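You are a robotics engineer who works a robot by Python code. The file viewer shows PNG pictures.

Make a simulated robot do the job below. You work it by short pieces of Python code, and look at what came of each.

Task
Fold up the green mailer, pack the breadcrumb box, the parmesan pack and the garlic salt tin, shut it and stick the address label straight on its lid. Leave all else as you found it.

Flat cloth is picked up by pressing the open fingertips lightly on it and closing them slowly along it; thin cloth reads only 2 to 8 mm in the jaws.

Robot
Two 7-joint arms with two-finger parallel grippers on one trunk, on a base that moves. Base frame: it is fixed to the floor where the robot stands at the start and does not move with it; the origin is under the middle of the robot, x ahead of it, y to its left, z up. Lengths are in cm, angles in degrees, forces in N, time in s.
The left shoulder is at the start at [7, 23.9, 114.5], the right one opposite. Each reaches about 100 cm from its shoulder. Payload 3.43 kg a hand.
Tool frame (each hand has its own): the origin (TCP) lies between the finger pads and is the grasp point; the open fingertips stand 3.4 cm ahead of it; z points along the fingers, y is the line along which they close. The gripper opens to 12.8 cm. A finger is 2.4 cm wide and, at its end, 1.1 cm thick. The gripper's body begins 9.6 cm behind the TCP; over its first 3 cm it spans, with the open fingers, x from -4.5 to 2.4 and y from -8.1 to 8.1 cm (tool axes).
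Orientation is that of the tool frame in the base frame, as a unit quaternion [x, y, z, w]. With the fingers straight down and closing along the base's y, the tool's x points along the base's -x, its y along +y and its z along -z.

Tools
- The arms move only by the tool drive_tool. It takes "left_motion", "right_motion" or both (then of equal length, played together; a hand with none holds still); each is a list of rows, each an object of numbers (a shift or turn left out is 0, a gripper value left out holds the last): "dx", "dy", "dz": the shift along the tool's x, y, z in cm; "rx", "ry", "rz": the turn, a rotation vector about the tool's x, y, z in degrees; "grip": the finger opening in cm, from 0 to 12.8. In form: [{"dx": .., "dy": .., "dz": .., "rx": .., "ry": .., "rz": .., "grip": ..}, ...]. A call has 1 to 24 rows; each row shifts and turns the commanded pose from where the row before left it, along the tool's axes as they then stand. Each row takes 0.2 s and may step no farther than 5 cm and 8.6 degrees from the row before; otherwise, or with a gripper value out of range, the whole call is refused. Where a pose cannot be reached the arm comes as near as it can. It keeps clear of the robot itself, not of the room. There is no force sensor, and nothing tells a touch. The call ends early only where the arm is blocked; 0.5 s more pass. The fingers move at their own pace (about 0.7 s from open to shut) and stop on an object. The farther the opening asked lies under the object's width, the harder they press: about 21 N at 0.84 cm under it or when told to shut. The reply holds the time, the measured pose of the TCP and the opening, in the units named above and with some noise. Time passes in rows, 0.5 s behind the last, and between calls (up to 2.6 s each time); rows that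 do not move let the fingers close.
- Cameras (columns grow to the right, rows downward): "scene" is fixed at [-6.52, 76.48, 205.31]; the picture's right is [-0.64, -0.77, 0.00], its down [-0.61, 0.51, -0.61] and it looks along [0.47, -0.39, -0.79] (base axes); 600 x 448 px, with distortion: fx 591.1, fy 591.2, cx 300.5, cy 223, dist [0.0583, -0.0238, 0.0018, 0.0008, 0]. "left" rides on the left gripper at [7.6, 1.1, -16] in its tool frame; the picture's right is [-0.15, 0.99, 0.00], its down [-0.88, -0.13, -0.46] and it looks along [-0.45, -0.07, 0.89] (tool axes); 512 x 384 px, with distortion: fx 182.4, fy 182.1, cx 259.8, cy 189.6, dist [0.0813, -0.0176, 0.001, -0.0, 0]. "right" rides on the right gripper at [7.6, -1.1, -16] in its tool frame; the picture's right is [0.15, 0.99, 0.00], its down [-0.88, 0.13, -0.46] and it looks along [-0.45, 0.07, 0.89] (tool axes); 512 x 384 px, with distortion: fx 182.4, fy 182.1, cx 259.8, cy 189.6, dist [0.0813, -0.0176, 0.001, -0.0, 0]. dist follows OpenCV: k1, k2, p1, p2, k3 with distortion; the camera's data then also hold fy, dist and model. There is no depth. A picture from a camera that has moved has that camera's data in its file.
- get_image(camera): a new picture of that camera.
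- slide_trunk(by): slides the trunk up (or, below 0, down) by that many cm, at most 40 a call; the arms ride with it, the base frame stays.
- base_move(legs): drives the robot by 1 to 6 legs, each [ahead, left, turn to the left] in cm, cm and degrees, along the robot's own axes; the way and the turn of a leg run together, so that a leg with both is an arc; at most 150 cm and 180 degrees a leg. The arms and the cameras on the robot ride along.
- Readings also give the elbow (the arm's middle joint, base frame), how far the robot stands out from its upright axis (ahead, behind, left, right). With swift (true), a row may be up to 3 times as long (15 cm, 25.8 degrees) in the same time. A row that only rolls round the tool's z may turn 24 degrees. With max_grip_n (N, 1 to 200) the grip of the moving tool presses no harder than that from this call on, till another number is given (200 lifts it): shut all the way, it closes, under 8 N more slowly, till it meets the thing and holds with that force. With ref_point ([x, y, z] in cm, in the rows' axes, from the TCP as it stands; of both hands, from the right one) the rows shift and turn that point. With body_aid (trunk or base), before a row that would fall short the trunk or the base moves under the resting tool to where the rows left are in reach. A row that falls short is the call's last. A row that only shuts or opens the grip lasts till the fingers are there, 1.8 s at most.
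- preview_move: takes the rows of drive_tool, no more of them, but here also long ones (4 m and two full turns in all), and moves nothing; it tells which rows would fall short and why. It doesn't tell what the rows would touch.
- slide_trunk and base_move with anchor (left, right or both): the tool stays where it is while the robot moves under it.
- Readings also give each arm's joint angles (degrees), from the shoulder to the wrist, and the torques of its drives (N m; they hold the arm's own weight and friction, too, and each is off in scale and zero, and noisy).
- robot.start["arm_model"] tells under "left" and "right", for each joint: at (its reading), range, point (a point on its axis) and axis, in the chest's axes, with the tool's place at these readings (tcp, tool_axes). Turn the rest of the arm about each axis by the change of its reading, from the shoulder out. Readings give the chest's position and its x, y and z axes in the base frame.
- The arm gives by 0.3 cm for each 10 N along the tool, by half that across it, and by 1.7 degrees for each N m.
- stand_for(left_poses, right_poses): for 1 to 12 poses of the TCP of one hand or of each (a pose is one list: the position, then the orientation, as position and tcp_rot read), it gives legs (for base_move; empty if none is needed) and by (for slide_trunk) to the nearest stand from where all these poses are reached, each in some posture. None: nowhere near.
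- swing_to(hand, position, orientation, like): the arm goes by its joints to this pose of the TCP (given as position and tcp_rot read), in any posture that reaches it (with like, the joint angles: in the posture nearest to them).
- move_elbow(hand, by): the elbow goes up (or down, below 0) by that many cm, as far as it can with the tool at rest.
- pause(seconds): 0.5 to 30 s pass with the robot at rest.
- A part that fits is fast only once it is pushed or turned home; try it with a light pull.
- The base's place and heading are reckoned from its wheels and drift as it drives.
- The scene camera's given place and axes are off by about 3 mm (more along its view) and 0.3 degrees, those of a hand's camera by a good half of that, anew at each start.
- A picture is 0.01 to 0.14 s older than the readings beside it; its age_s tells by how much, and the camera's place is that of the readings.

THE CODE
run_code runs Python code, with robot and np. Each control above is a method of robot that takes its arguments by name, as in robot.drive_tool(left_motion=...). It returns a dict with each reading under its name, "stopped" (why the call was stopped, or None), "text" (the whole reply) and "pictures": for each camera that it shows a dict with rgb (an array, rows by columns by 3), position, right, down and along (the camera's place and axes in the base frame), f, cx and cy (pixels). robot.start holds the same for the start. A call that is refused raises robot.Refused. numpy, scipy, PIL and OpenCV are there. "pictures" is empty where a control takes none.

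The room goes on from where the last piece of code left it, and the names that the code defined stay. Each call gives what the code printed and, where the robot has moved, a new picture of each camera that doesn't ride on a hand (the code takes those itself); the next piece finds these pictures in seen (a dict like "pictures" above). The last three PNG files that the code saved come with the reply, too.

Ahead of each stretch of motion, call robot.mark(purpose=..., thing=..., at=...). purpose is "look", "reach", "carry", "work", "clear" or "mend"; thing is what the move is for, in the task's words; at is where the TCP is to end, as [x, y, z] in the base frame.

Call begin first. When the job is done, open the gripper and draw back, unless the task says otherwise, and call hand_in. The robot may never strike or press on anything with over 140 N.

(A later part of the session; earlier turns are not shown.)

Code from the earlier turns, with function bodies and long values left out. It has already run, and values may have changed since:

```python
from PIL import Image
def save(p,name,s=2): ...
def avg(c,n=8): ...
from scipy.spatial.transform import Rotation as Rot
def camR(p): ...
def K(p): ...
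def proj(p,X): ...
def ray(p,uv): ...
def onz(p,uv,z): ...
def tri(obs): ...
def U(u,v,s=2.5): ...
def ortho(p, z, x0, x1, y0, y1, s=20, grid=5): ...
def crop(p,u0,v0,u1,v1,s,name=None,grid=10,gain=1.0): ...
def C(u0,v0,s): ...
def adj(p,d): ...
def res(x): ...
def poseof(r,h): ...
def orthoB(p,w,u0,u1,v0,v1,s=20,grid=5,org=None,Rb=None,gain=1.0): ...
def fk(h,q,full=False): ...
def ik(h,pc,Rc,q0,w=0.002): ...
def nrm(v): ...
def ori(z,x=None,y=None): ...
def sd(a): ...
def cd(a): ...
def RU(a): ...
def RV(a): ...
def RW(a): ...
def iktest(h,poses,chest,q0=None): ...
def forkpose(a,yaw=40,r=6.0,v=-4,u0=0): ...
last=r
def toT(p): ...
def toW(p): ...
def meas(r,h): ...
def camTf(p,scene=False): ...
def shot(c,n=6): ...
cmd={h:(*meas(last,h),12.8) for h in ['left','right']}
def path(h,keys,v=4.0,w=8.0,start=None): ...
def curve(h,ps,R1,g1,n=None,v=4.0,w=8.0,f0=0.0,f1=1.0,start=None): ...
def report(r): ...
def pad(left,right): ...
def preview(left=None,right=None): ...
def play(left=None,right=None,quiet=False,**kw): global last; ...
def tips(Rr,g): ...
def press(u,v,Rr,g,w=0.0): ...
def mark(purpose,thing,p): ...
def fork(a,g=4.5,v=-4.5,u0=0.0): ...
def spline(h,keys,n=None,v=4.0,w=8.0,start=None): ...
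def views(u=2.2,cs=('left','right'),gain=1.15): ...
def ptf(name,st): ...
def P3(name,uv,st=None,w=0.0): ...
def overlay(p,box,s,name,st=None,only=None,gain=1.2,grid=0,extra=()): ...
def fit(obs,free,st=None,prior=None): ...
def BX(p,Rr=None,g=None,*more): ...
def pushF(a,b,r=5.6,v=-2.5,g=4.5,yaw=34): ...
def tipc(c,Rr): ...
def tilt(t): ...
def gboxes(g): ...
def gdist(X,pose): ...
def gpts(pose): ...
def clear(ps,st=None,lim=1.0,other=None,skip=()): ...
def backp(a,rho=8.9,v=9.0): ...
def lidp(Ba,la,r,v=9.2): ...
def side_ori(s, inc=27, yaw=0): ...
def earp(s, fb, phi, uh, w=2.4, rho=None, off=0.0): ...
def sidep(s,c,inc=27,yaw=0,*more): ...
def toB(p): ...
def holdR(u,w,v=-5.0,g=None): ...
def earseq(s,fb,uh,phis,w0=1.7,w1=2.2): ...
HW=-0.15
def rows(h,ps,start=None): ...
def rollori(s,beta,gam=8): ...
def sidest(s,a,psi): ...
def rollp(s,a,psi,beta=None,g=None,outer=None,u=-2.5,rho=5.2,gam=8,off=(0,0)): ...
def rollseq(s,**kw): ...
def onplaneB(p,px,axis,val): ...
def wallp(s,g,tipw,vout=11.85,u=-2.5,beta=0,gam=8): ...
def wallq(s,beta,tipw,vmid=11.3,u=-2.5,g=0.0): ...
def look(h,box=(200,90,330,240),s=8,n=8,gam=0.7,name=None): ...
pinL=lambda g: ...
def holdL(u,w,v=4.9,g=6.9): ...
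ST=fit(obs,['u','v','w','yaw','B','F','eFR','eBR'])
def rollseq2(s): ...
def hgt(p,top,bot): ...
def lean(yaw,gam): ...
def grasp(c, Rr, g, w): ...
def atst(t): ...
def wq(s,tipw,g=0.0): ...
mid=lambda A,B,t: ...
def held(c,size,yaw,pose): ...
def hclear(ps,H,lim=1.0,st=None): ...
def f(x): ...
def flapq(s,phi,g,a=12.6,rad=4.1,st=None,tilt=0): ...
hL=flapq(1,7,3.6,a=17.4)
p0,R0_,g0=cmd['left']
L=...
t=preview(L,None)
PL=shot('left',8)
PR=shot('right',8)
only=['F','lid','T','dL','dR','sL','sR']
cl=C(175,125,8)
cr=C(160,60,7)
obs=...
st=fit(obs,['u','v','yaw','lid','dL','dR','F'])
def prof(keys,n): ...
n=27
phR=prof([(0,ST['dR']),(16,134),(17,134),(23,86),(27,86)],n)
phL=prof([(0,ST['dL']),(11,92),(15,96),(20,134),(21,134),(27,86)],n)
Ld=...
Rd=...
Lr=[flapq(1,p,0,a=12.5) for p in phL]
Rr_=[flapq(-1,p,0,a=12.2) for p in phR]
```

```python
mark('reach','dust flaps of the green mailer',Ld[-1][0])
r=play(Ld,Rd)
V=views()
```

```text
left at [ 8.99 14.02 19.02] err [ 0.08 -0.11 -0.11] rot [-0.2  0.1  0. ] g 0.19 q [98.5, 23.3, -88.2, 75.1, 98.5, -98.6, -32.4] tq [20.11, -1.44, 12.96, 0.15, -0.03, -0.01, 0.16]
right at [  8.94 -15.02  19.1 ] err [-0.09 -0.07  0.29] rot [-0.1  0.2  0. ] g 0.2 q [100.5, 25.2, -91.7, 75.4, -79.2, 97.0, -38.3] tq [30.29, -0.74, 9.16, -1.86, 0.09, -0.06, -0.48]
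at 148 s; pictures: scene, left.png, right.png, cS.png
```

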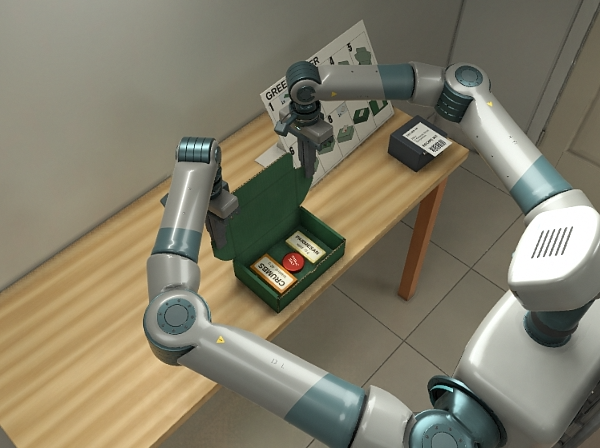

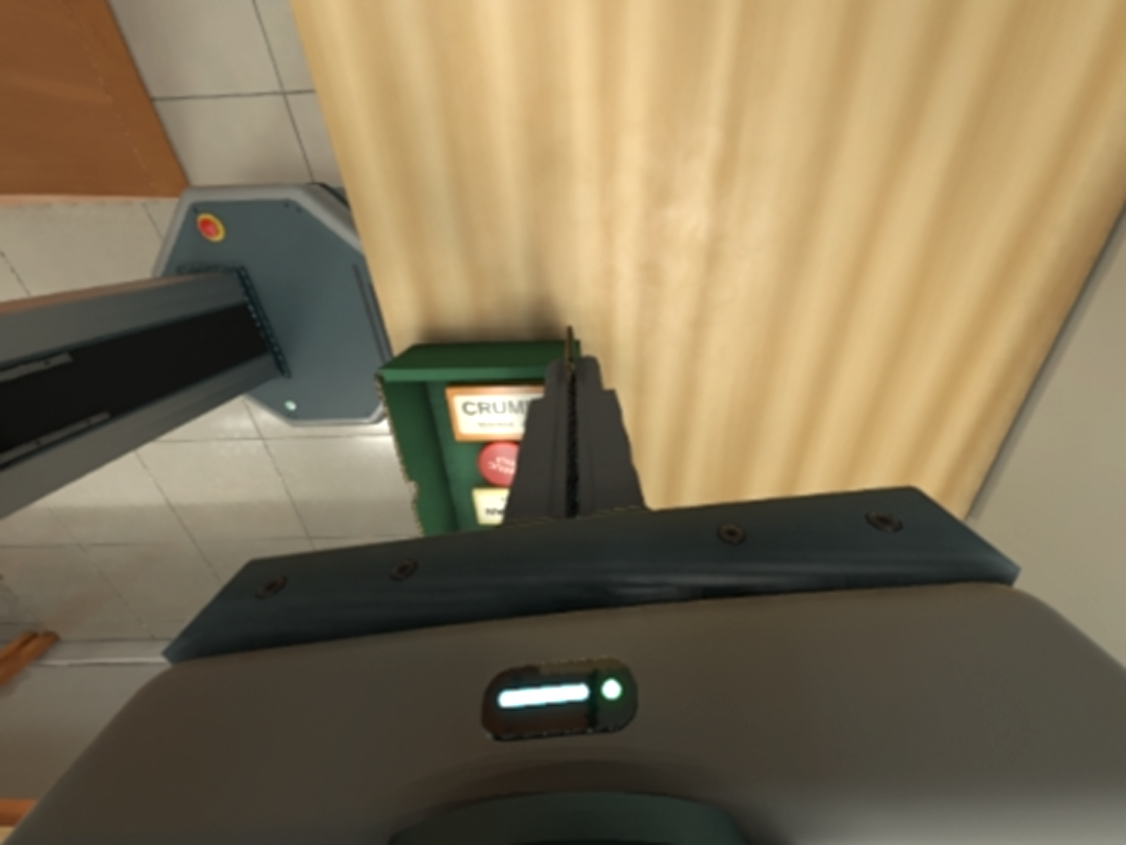

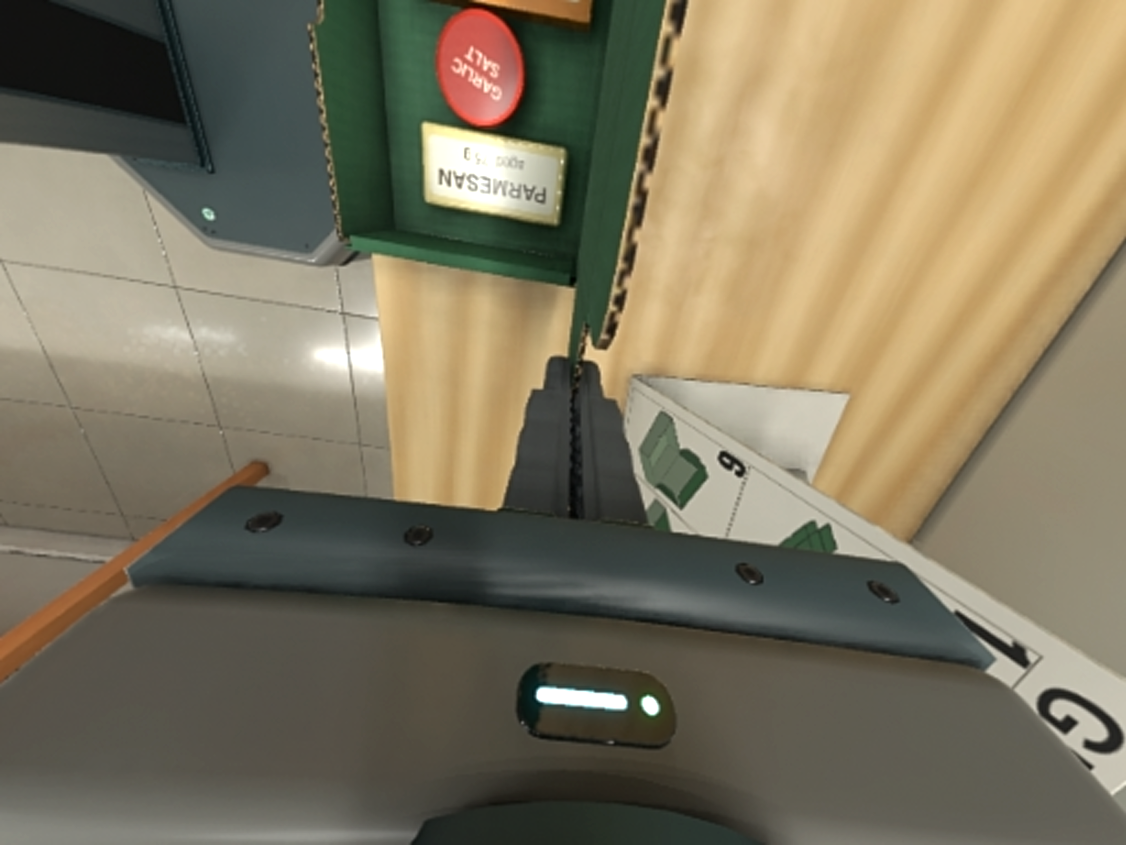

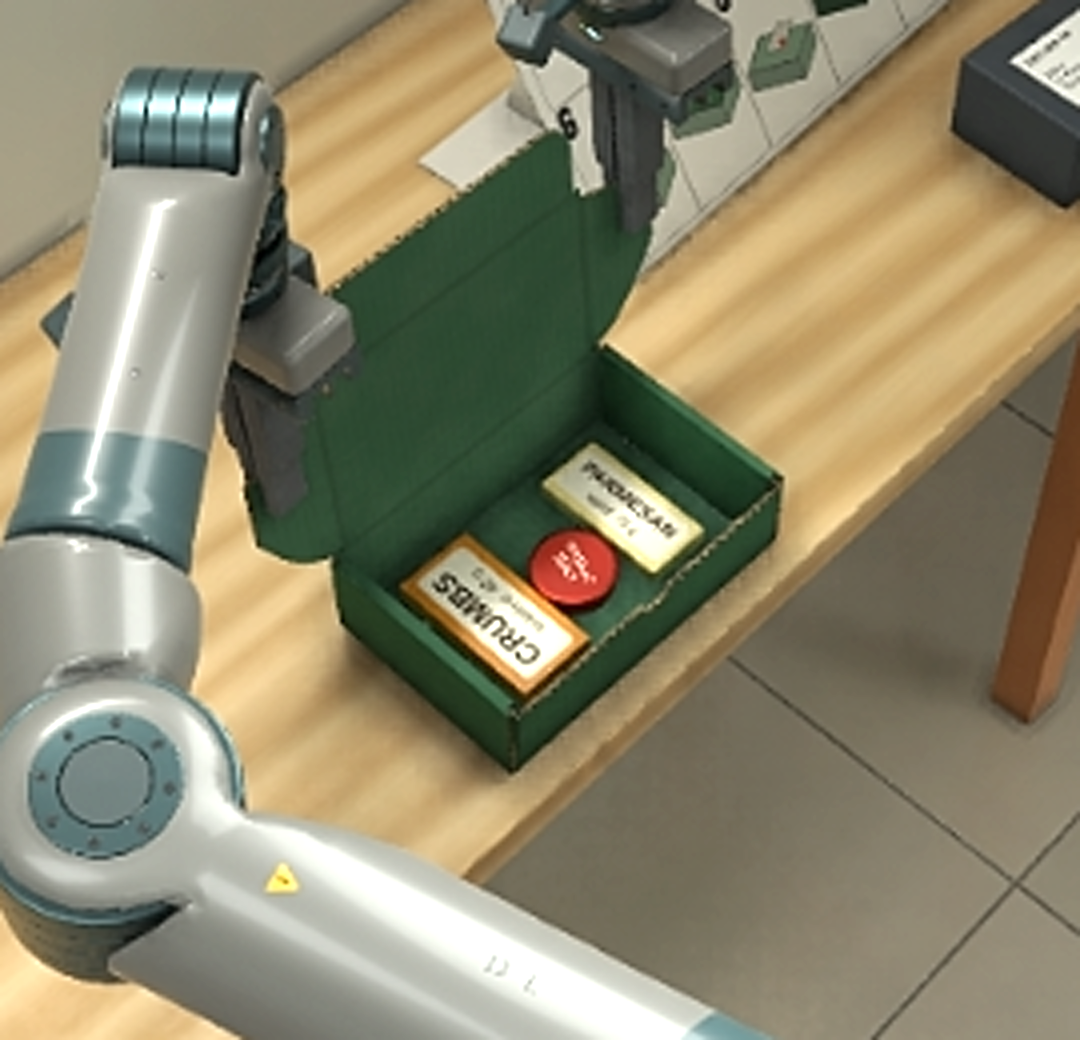

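```python
phR=np.linspace(ST['dR'],134,17)[1:]; phL=prof([(0,ST['dL']),(11,92),(16,96)],16)
Lr=[flapq(1,p,0,a=12.5) for p in phL]; Rr_=[flapq(-1,p,0,a=12.2) for p in phR]
mark('work','dust flaps of the green mailer',Rr_[-1][0])
r=play(Lr,Rr_)
ST.update(dL=96,dR=134)
V=views()
```

```text
left at [ 5.08  9.51 19.3 ] err [-0.1  -0.14 -0.03] rot [ 0.2 -0.2 -0.3] g 0.19 q [102.0, 21.5, -92.8, 82.4, 103.0, -94.6, 66.3] tq [21.04, -0.54, 14.54, -0.64, 0.41, -0.26, 0.17]
right at [ 6.12 -8.09 19.31] err [-0.06 -0.1   0.34] rot [0.  0.3 0.3] g 0.21 q [106.8, 19.9, -101.4, 79.8, -71.0, 88.9, 101.9] tq [27.53, 1.27, 7.86, -3.36, -0.01, 0.19, -0.24]
at 152 s; pictures: scene, left.png, right.png, cS.png
```

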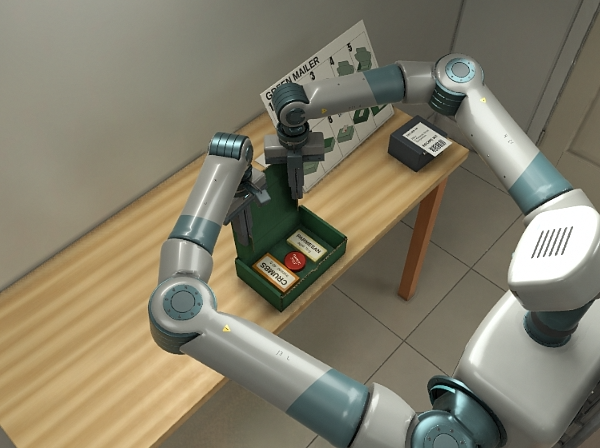

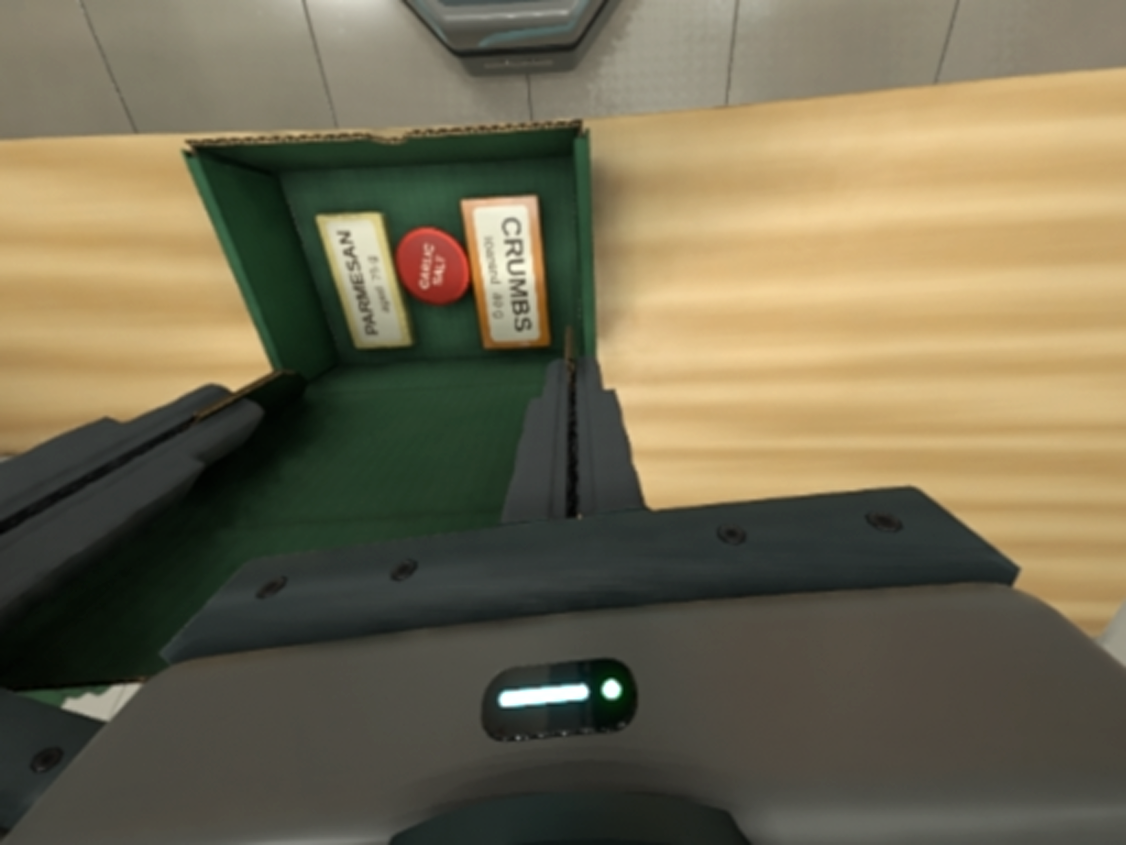

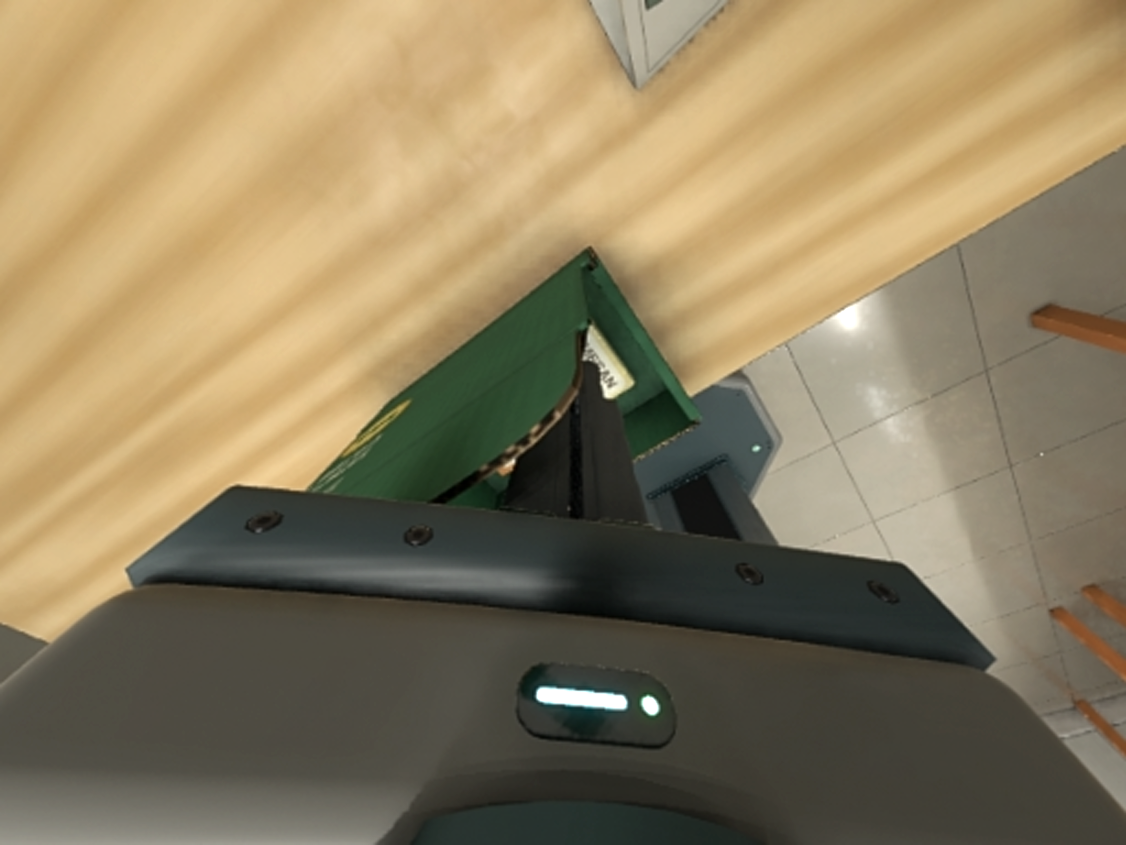

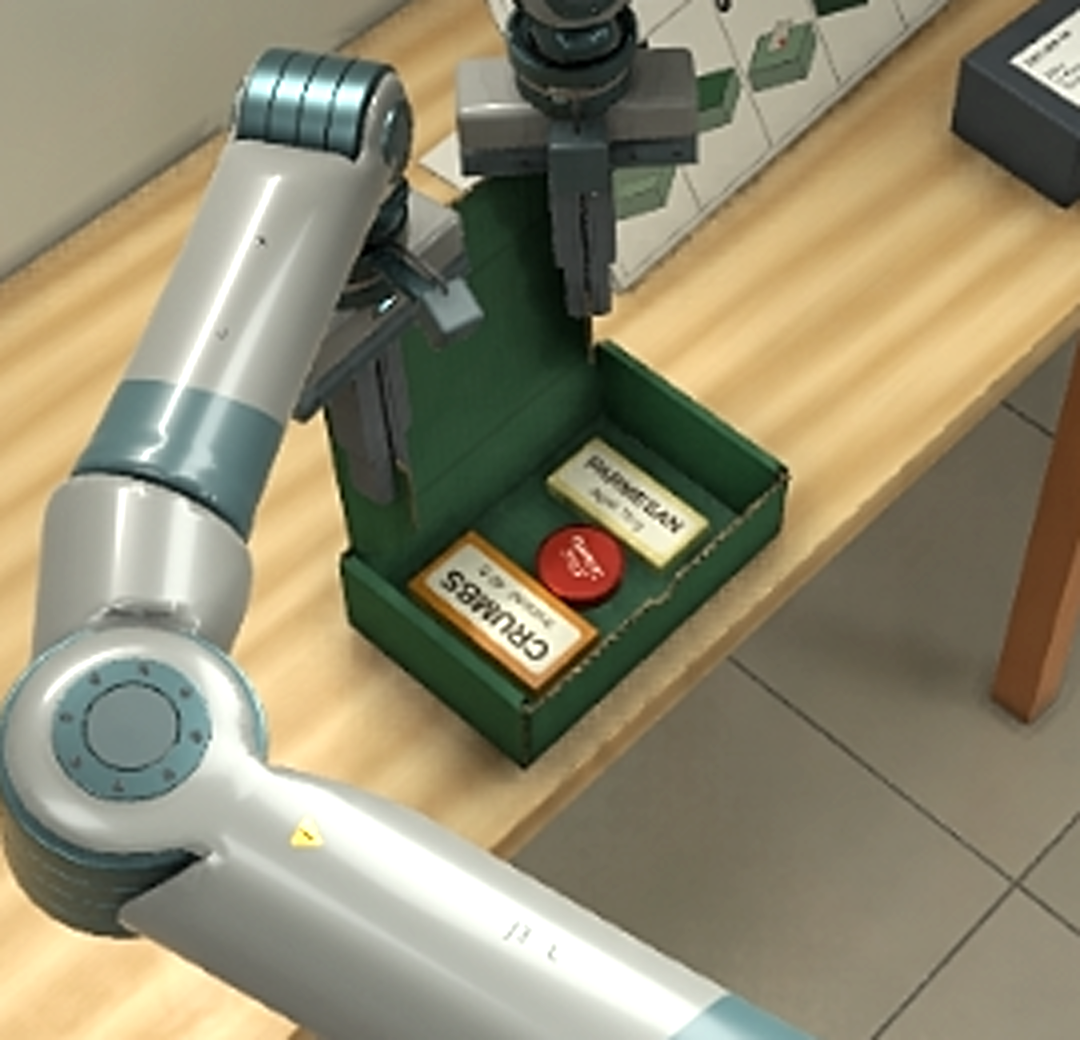

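```python
n=15
phR=prof([(0,134),(6,86),(15,86)],n); phL=prof([(0,96),(2,98),(7,134),(8,134),(9,134),(15,86)],n)
Lr=[flapq(1,p,0,a=12.5) for p in phL]; Rr_=[flapq(-1,p,0,a=12.2) for p in phR]
print(min(gdist(gpts(a),b)[0] for a,b in zip(Lr,Rr_)))
Lr+=[flapq(1,86,2.6,a=12.5)]; Rr_+=[flapq(-1,86,2.6,a=12.2)]
t=preview(Lr,Rr_)
if 'every row' in t:
    mark('work','dust flaps of the green mailer',Lr[-1][0])
    r=play(Lr,Rr_)
    ST.update(dL=86,dR=86)
    V=views()
```

```text
2.597242958387205
16 rows; every row is in reach
left at [ 5.22 10.21 19.37] err [ 0.04 -0.15  0.04] rot [-0.1 -0.1 -0.2] g 2.62 q [101.7, 22.4, -92.2, 82.8, 102.7, -94.8, 56.1] tq [19.53, -0.26, 13.78, -0.37, 0.25, -0.06, 0.16]
right at [  4.92 -11.36  19.13] err [-0.1  -0.25  0.1 ] rot [-0.1  0.1 -0.1] g 2.61 q [104.4, 24.9, -96.9, 84.5, -74.5, 92.0, 55.4] tq [29.45, -0.98, 9.23, -2.6, 0.18, -0.07, -0.43]
at 155 s; pictures: scene, left.png, right.png, cS.png
```

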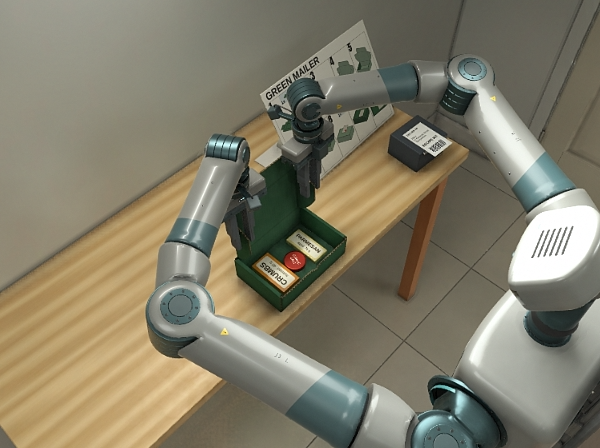

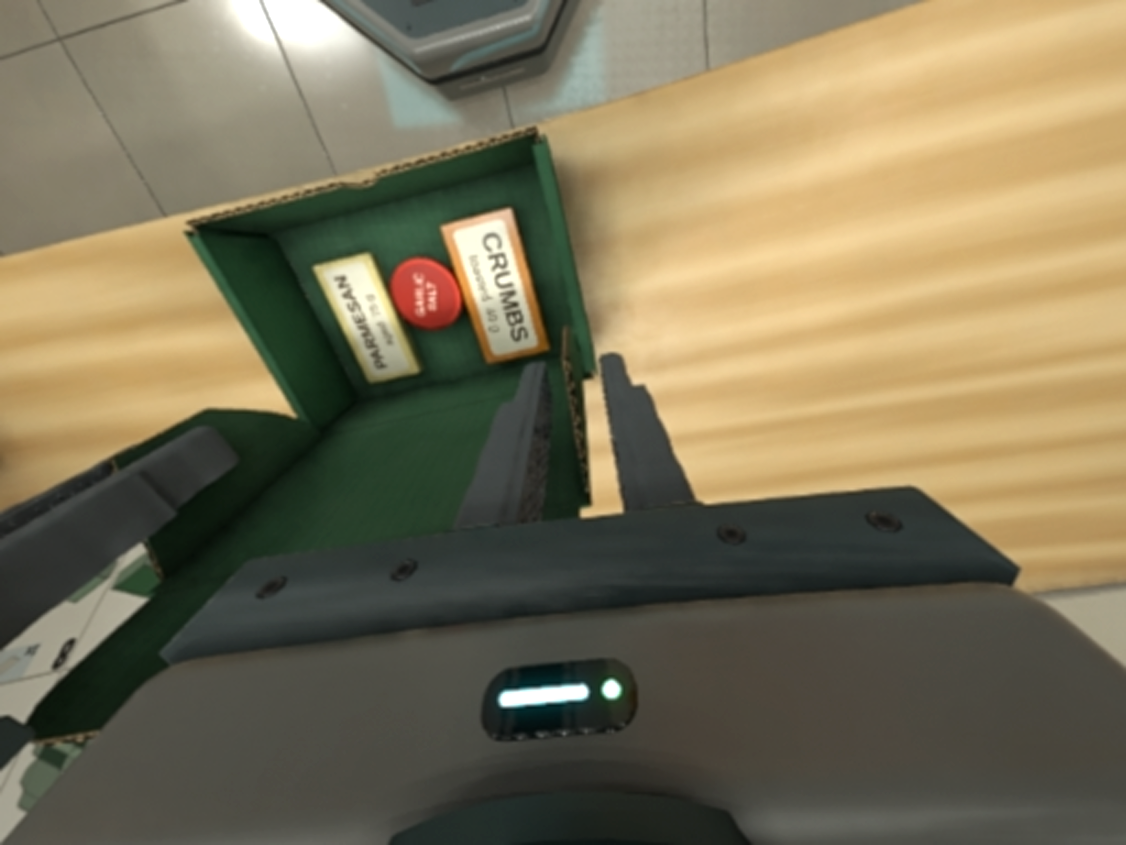

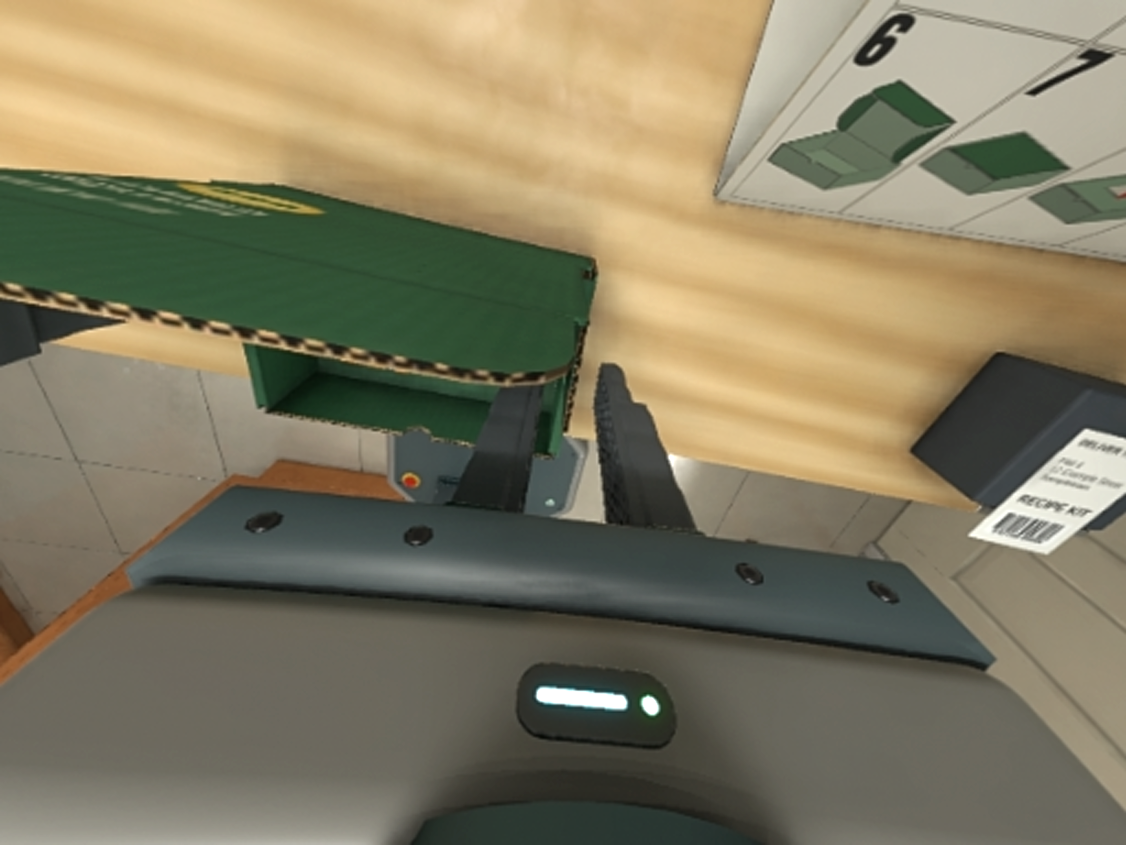

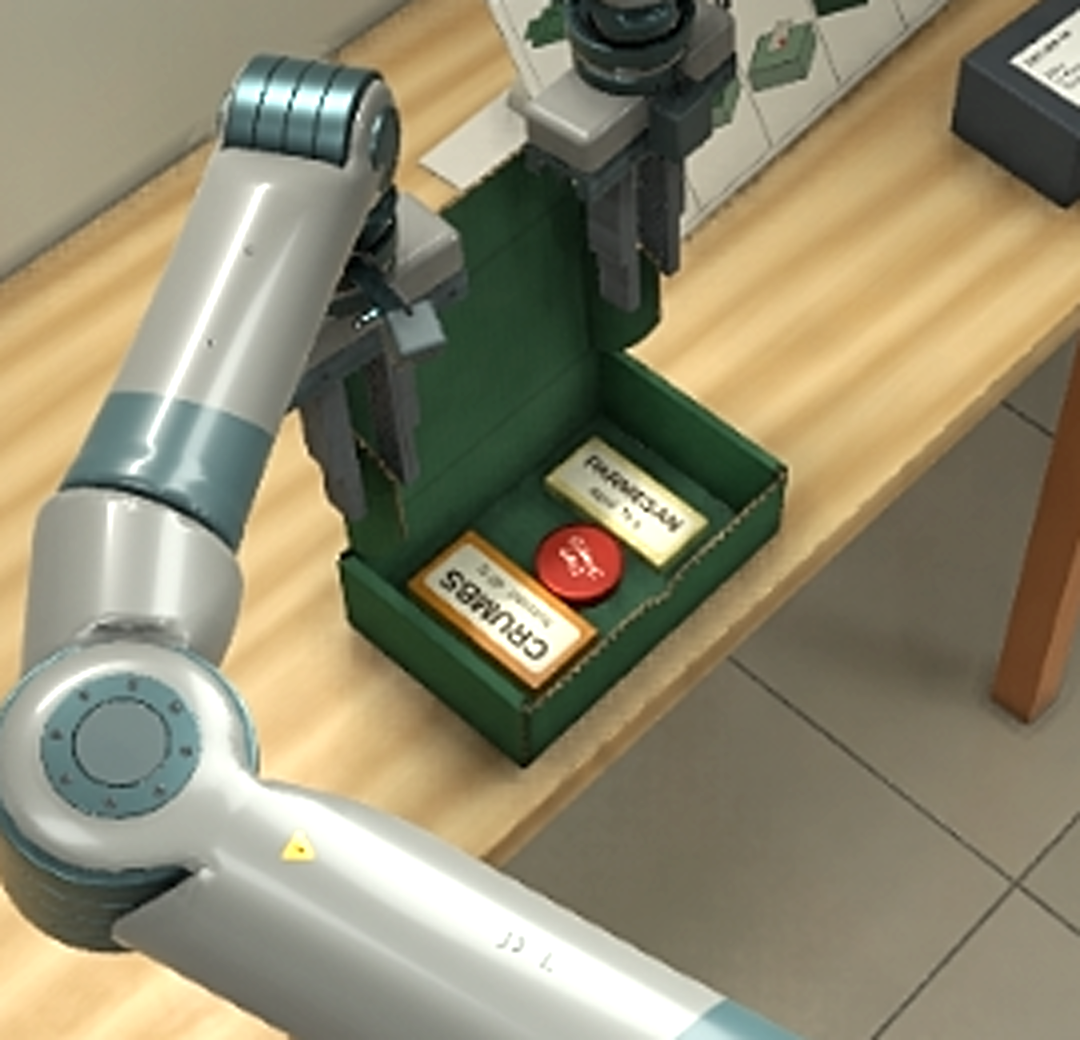

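```python
PL=shot('left',8); PR=shot('right',10); S3=shot('scene',10); RLAB=PR
ST.update(v=-0.75,dL=89,dR=89)
only=['F','lid','T','dL','dR','sL','sR']
overlay(PL,(30,45,290,280),4,'a.png',only=only,gain=1.4)
overlay(PR,(200,100,300,220),8,'b.png',only=only,gain=1.5)
crop(PR,405,150,512,262,9,'c.png',grid=0,gain=1.3)
```

```text
at 155 s; pictures: a.png, b.png, c.png
```

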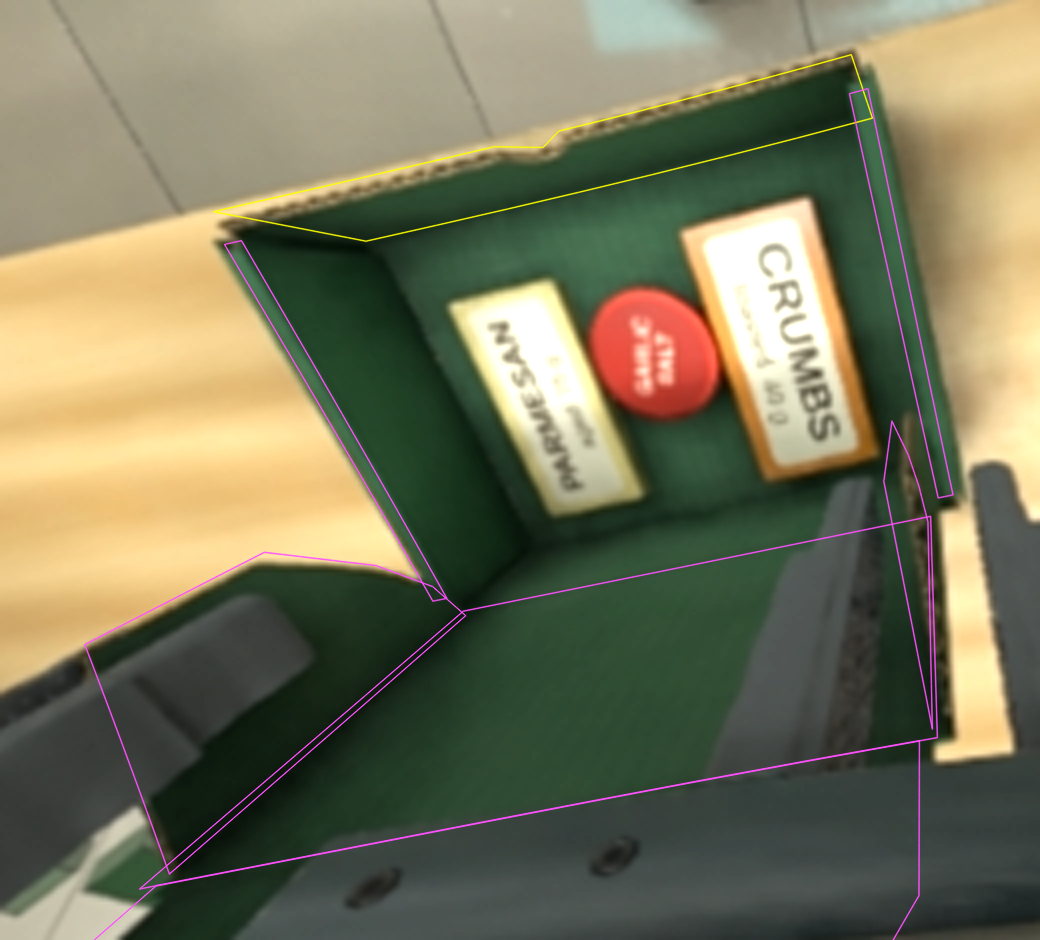

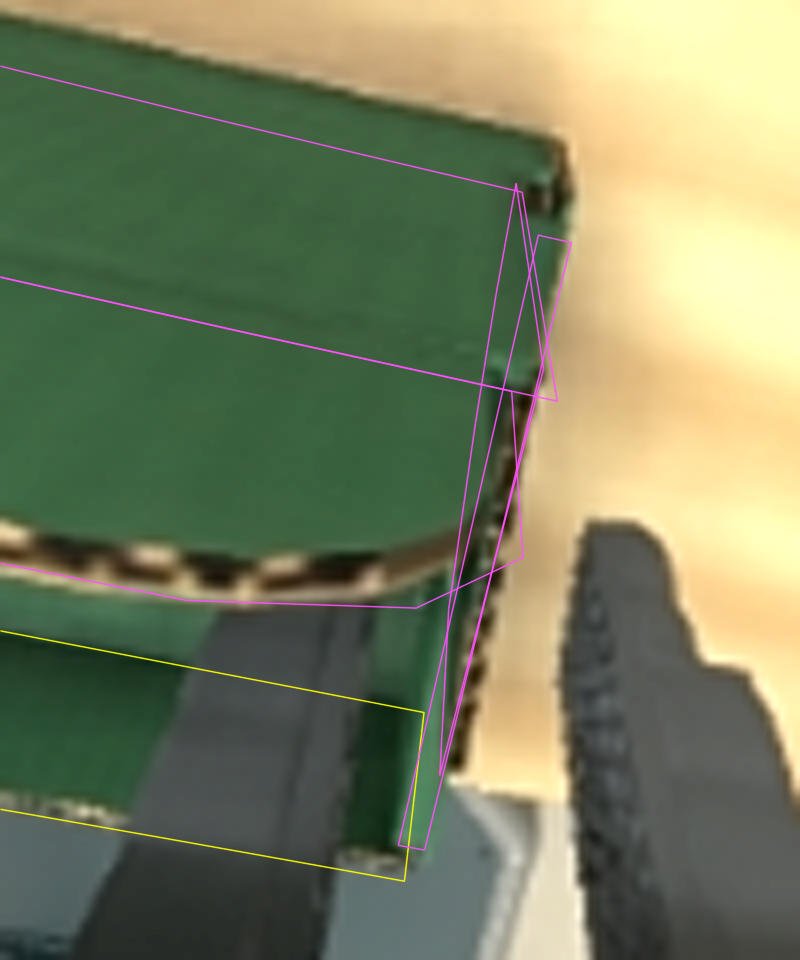

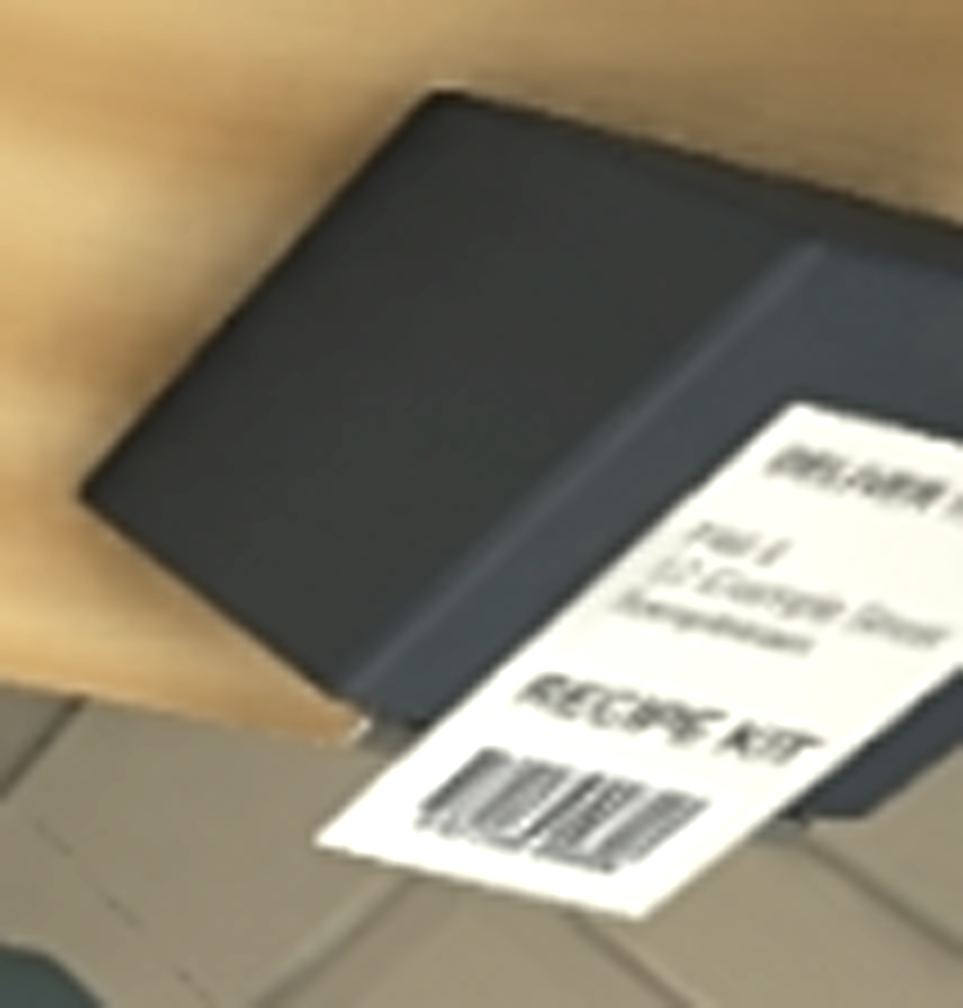

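```python
cl=C(30,45,4); cr=C(200,100,8)
obs=[(PL,cl(258,563),'dR',(20.3,-16.4)),(PL,cl(168,872),'dR',(28,-10.45)),(PL,cl(907,415),'dL',(20.3,16.4)),(PL,cl(947,735),'dL',(28,10.45)),(PL,cl(905,482),'dL',(25.85,16.4)),
(PL,cl(224,226),'F',(-14.15,-11.25)),(PL,cl(853,53),'F',(-14.15,11.25)),(PL,cl(862,85),'sL',(-7.1,18.7)),(PL,cl(948,497),'sL',(7.1,18.7)),(PL,cl(340,420),'sR',((-7.1,-18.7),(7.1,-18.7))),
(PR,cr(455,770),'dR',(25.85,-16.4)),(PR,cr(525,395),'dR',((28,-10.45),(25.85,-16.4))),(PR,cr(100,555),'T',((34.8,-8),(34.8,8))),(PR,cr(415,850),'sR',(-7.1,-18.7)),(PR,cr(552,222),'sR',(7.1,-18.7)),(PR,cr(200,290),'lid',((28.55,-10),(28.55,10)))]
st=fit(obs,['u','v','yaw','B','lid','T','dL','dR','F'])
crop(S3,380,108,460,178,13,'a.png',grid=0,gain=1.2)
overlay(S3,(200,145,360,320),6,'b.png',st=st,only=['floor','F','B','lid','T','dL','dR','oL','sL','sR'],gain=1.3)
im=crop(PL,60,140,170,270,8,None,grid=0); Image.fromarray((255*(im/255.)**0.5).astype(np.uint8)).save('c.png')
```

```text
{'u': 0.65, 'v': -0.65, 'yaw': 0.02, 'B': 86.39, 'lid': -0.35, 'T': 1.5, 'dL': 85.18, 'dR': 85.9, 'F': 84.57} res [-0.1 -1.3  3.1  1.7  0.1  0.6 -2.  -1.2 -0.1 -0.3 -1.1 -1.3  0.1  1.6 -0.6  1.1  0.1 -0.6 -0.1  0.3 -0.3 -0.2 -0.  -0.7 -0.9 -0.5  0.9  0.9]
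at 155 s; pictures: a.png, b.png, c.png
```

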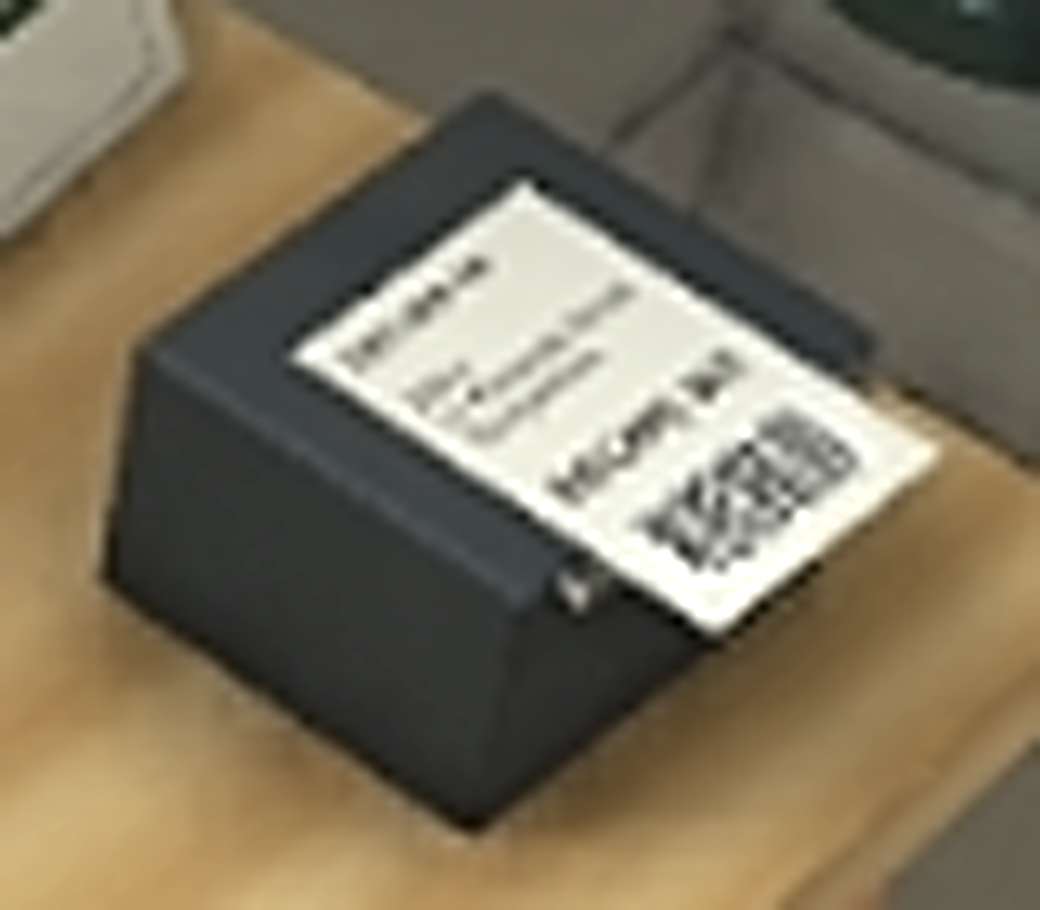

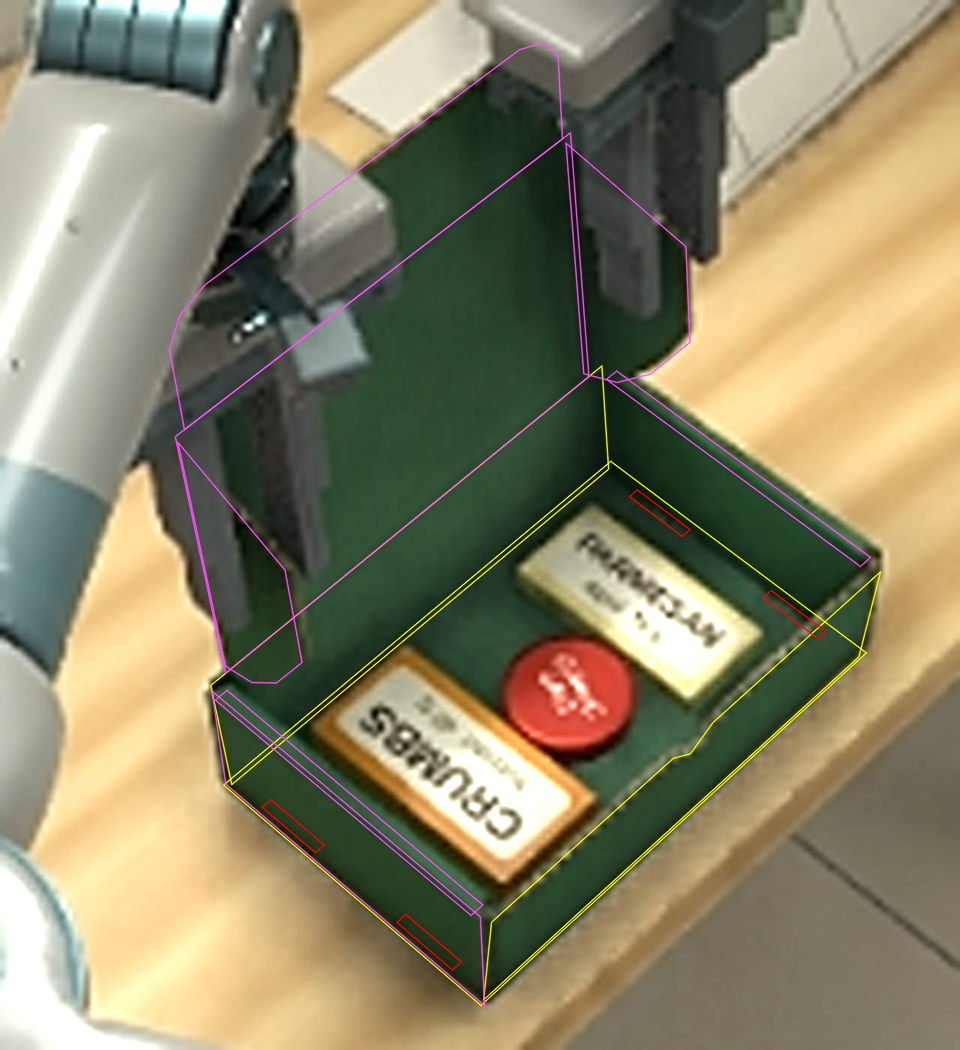

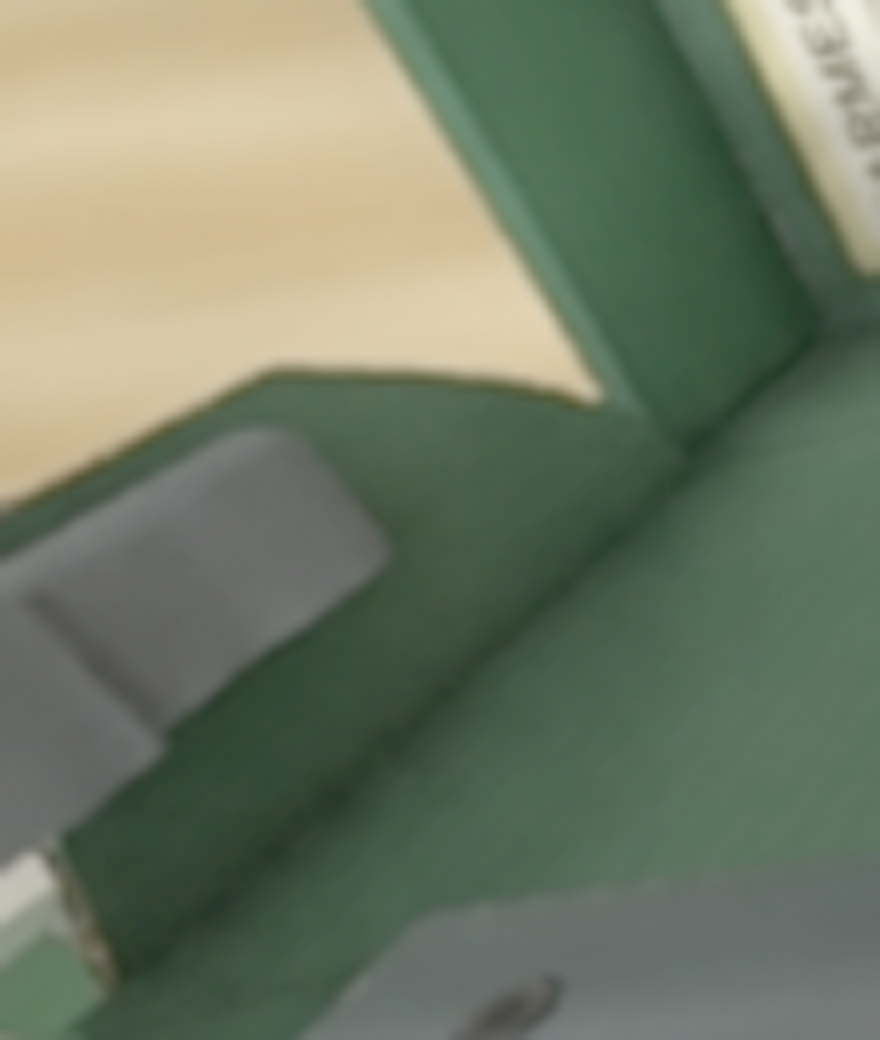

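```python
ST.update(st); ST.update(dL=87,dR=86,T=0.5)
c9=C(405,150,9); c13=C(380,108,13)
for a,b in [((288,357),(795,400)),((718,637),(315,842)),((942,453),(643,918)),((140,352),(820,242)),((520,600),(345,695)),((100,578),(435,85)),((472,838),(78,493))]:
    print(tri([(S3,c13(*a)),(RLAB,c9(*b))]))
def tuckq(tau,g,rho=4.9,v=-2.0,diag=0,st=None,off=0.0):
    st=dict(st or ST); st['T']=tau; Rm,t=ptf('T',st)
    Rf=ori([-cd(diag),sd(diag),0],x=[0,1,0])
    return (Rm@np.array([28.55+rho,v,HW+off])+t,Rot.from_matrix(Rm)*Rf,g)
chest=toT(last['chest position']); print(chest)
for diag in (0,20,40):
    print('diag',diag)
    iktest('right',[tuckq(0,0,rho=10.5,diag=diag)[:2]]+[tuckq(ta,0,diag=diag)[:2] for ta in (0,20,40,60,80,95,110)],chest,[104.1, 22.4, -90.1, 68.7, -76.7, 102.6, -42.2])
def backq(gap=0.0,v=0.0,w=4.5,inc=27,yaw=-15,g=0.0):
    Rr=side_ori(1,inc,yaw); T=tips(Rr,g); T=T+0
    ub=7.4+(T[:,2]+w+0.15)*0  # filled below
    c=np.array([0,v,w])-Rr.apply([0,0,3.4]); X=T+c
    wall=7.4+(X[:,2]+0.15)/np.tan(np.radians(ST['B']))+0.15
    c[0]=(wall-X[:,0]).max()+gap
    return BX(c,Rr,g)
for inc,yaw in [(27,-15),(35,-12),(40,-10)]:
    q=backq(inc=inc,yaw=yaw); print(inc,yaw); clear([q],lim=1.5)
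    iktest('left',[q[:2]],chest,[101.4, 21.4, -86.2, 70.0, 100.6, -103.8, -32.7])
```

```text
(array([  4.83, -49.44,   7.34]), [array([-0.,  0.]), array([0., 0.])])
(array([ -6.68, -49.01,   7.3 ]), [array([ 0., -0.]), array([-0.1, -0. ])])
(array([ -6.99, -56.53,   7.39]), [array([-0.,  0.]), array([0.1, 0. ])])
(array([  7.49, -47.83,   6.94]), [array([ 0. , -0.2]), array([-0.7, -0. ])])
(array([ -3.02, -47.14,   7.17]), [array([-0. ,  0.1]), array([0.1, 0. ])])
(array([  7.61, -47.95,  -0.32]), [array([-0.1,  0.2]), array([0.6, 0.1])])
(array([ -3.15, -47.23,  -0.16]), [array([-0.1,  0.1]), array([0.2, 0.1])])
[-60.11   0.47  32.34]
diag 0
right [10.19 -2.65 31.43] err 0.00 [108.   5. -89.  50. -75. 107. -43.] elbow [-13. -24.  46.]
right [ 9.81 -2.65 25.84] err 0.00 [104.   8. -90.  57. -76. 102. -39.] elbow [-12. -26.  43.]
right [ 8.12 -2.65 25.66] err 0.00 [106.  17. -90.  85. -90.  90. -22.] elbow [-13. -33.  44.]
right [ 6.59 -2.65 24.91] err 0.00 [ 105.   21.  -92.  105. -111.   87.   -5.] elbow [-14. -36.  43.]
right [ 5.4  -2.65 23.69] err 0.00 [ 102.   21.  -97.  120. -137.   92.   10.] elbow [-13. -36.  41.]
right [ 4.71 -2.65 22.13] err 0.00 [  98.   19. -107.  126. -164.  101.   20.] elbow [-12. -35.  37.]
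right [ 4.57 -2.65 20.86] err 0.00 [ 115.   -1. -141.  125. -164.  105.   58.] elbow [-14. -21.  48.]
right [ 4.76 -2.65 19.6 ] err 1.77 [ 111.   -8. -147.  119. -164.  115.   65.] elbow [-13. -16.  45.]
diag 20
right [10.19 -2.65 31.43] err 0.00 [104.  15. -81.  59. -68.  95. -40.] elbow [-13. -32.  43.]
right [ 9.81 -2.65 25.84] err 0.00 [ 99.  17. -82.  66. -70.  91. -38.] elbow [-12. -33.  40.]
right [ 8.12 -2.65 25.66] err 0.00 [ 99.  26. -82.  91. -87.  77. -27.] elbow [-14. -39.  39.]
right [ 6.59 -2.65 24.91] err 0.00 [  97.   31.  -83.  110. -111.   71.  -14.] elbow [-15. -43.  37.]
right [ 5.4  -2.65 23.69] err 0.00 [  90.   33.  -84.  124. -141.   73.   -4.] elbow [-16. -44.  33.]
right [ 4.71 -2.65 22.13] err 1.73 [  80.   34.  -83.  129. -164.   76.   -7.] elbow [-16. -45.  27.]
right [ 4.57 -2.65 20.86] err 1.19 [  15.  -23.   -3.  128. -164.   59. -120.] elbow [-40.  -7.  -5.]
right [ 4.76 -2.65 19.6 ] err 0.00 [  10.  -17.   -9.  122. -158.   34. -127.] elbow [-43. -11.  -7.]
diag 40
right [10.19 -2.65 31.43] err 0.00 [ 96.  23. -73.  67. -62.  83. -40.] elbow [-13. -38.  38.]
right [ 9.81 -2.65 25.84] err 0.00 [ 92.  25. -74.  72. -64.  79. -41.] elbow [-14. -39.  35.]
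right [ 8.12 -2.65 25.66] err 0.00 [ 90.  33. -74.  93. -80.  64. -37.] elbow [-16. -44.  34.]
right [ 6.59 -2.65 24.91] err 0.00 [  86.   38.  -74.  109. -103.   55.  -30.] elbow [-18. -48.  31.]
right [ 5.4  -2.65 23.69] err 0.00 [  77.   40.  -71.  120. -132.   51.  -24.] elbow [-20. -49.  26.]
right [ 4.71 -2.65 22.13] err 0.00 [  63.   41.  -67.  126. -161.   46.  -25.] elbow [-22. -49.  18.]
right [ 4.57 -2.65 20.86] err 0.00 [  37.   30.  -42.  125. -164.   40.  -58.] elbow [-28. -43.   4.]
right [ 4.76 -2.65 19.6 ] err 0.00 [  27.   24.  -35.  119. -164.   23.  -78.] elbow [-33. -39.  -2.]
27 -15
0 [9.76 2.28 6.04] B/tip+ -0.6; lid/tip+ -0.2; dL/body 0.3
left [9.76 2.28 6.04] err 0.00 [ 79.  23. -94.  57. 152. -67.  87.] elbow [-14.  38.  24.]
35 -12
0 [9.77 2.08 6.45] B/tip+ -0.4; lid/body -0.8; T/cam -0.6; dL/body -0.8
left [9.77 2.08 6.45] err 0.00 [  84.   25. -101.   64.  149.  -60.   94.] elbow [-14.  39.  28.]
40 -10
0 [9.77 1.92 6.69] B/tip+ -0.4; lid/body -1.4; T/cam -1.8; dL/body -1.4
left [9.77 1.92 6.69] err 0.00 [  88.   25. -105.   67.  147.  -56.   99.] elbow [-13.  39.  30.]
at 155 s; pictures: none, as the robot has not moved
```

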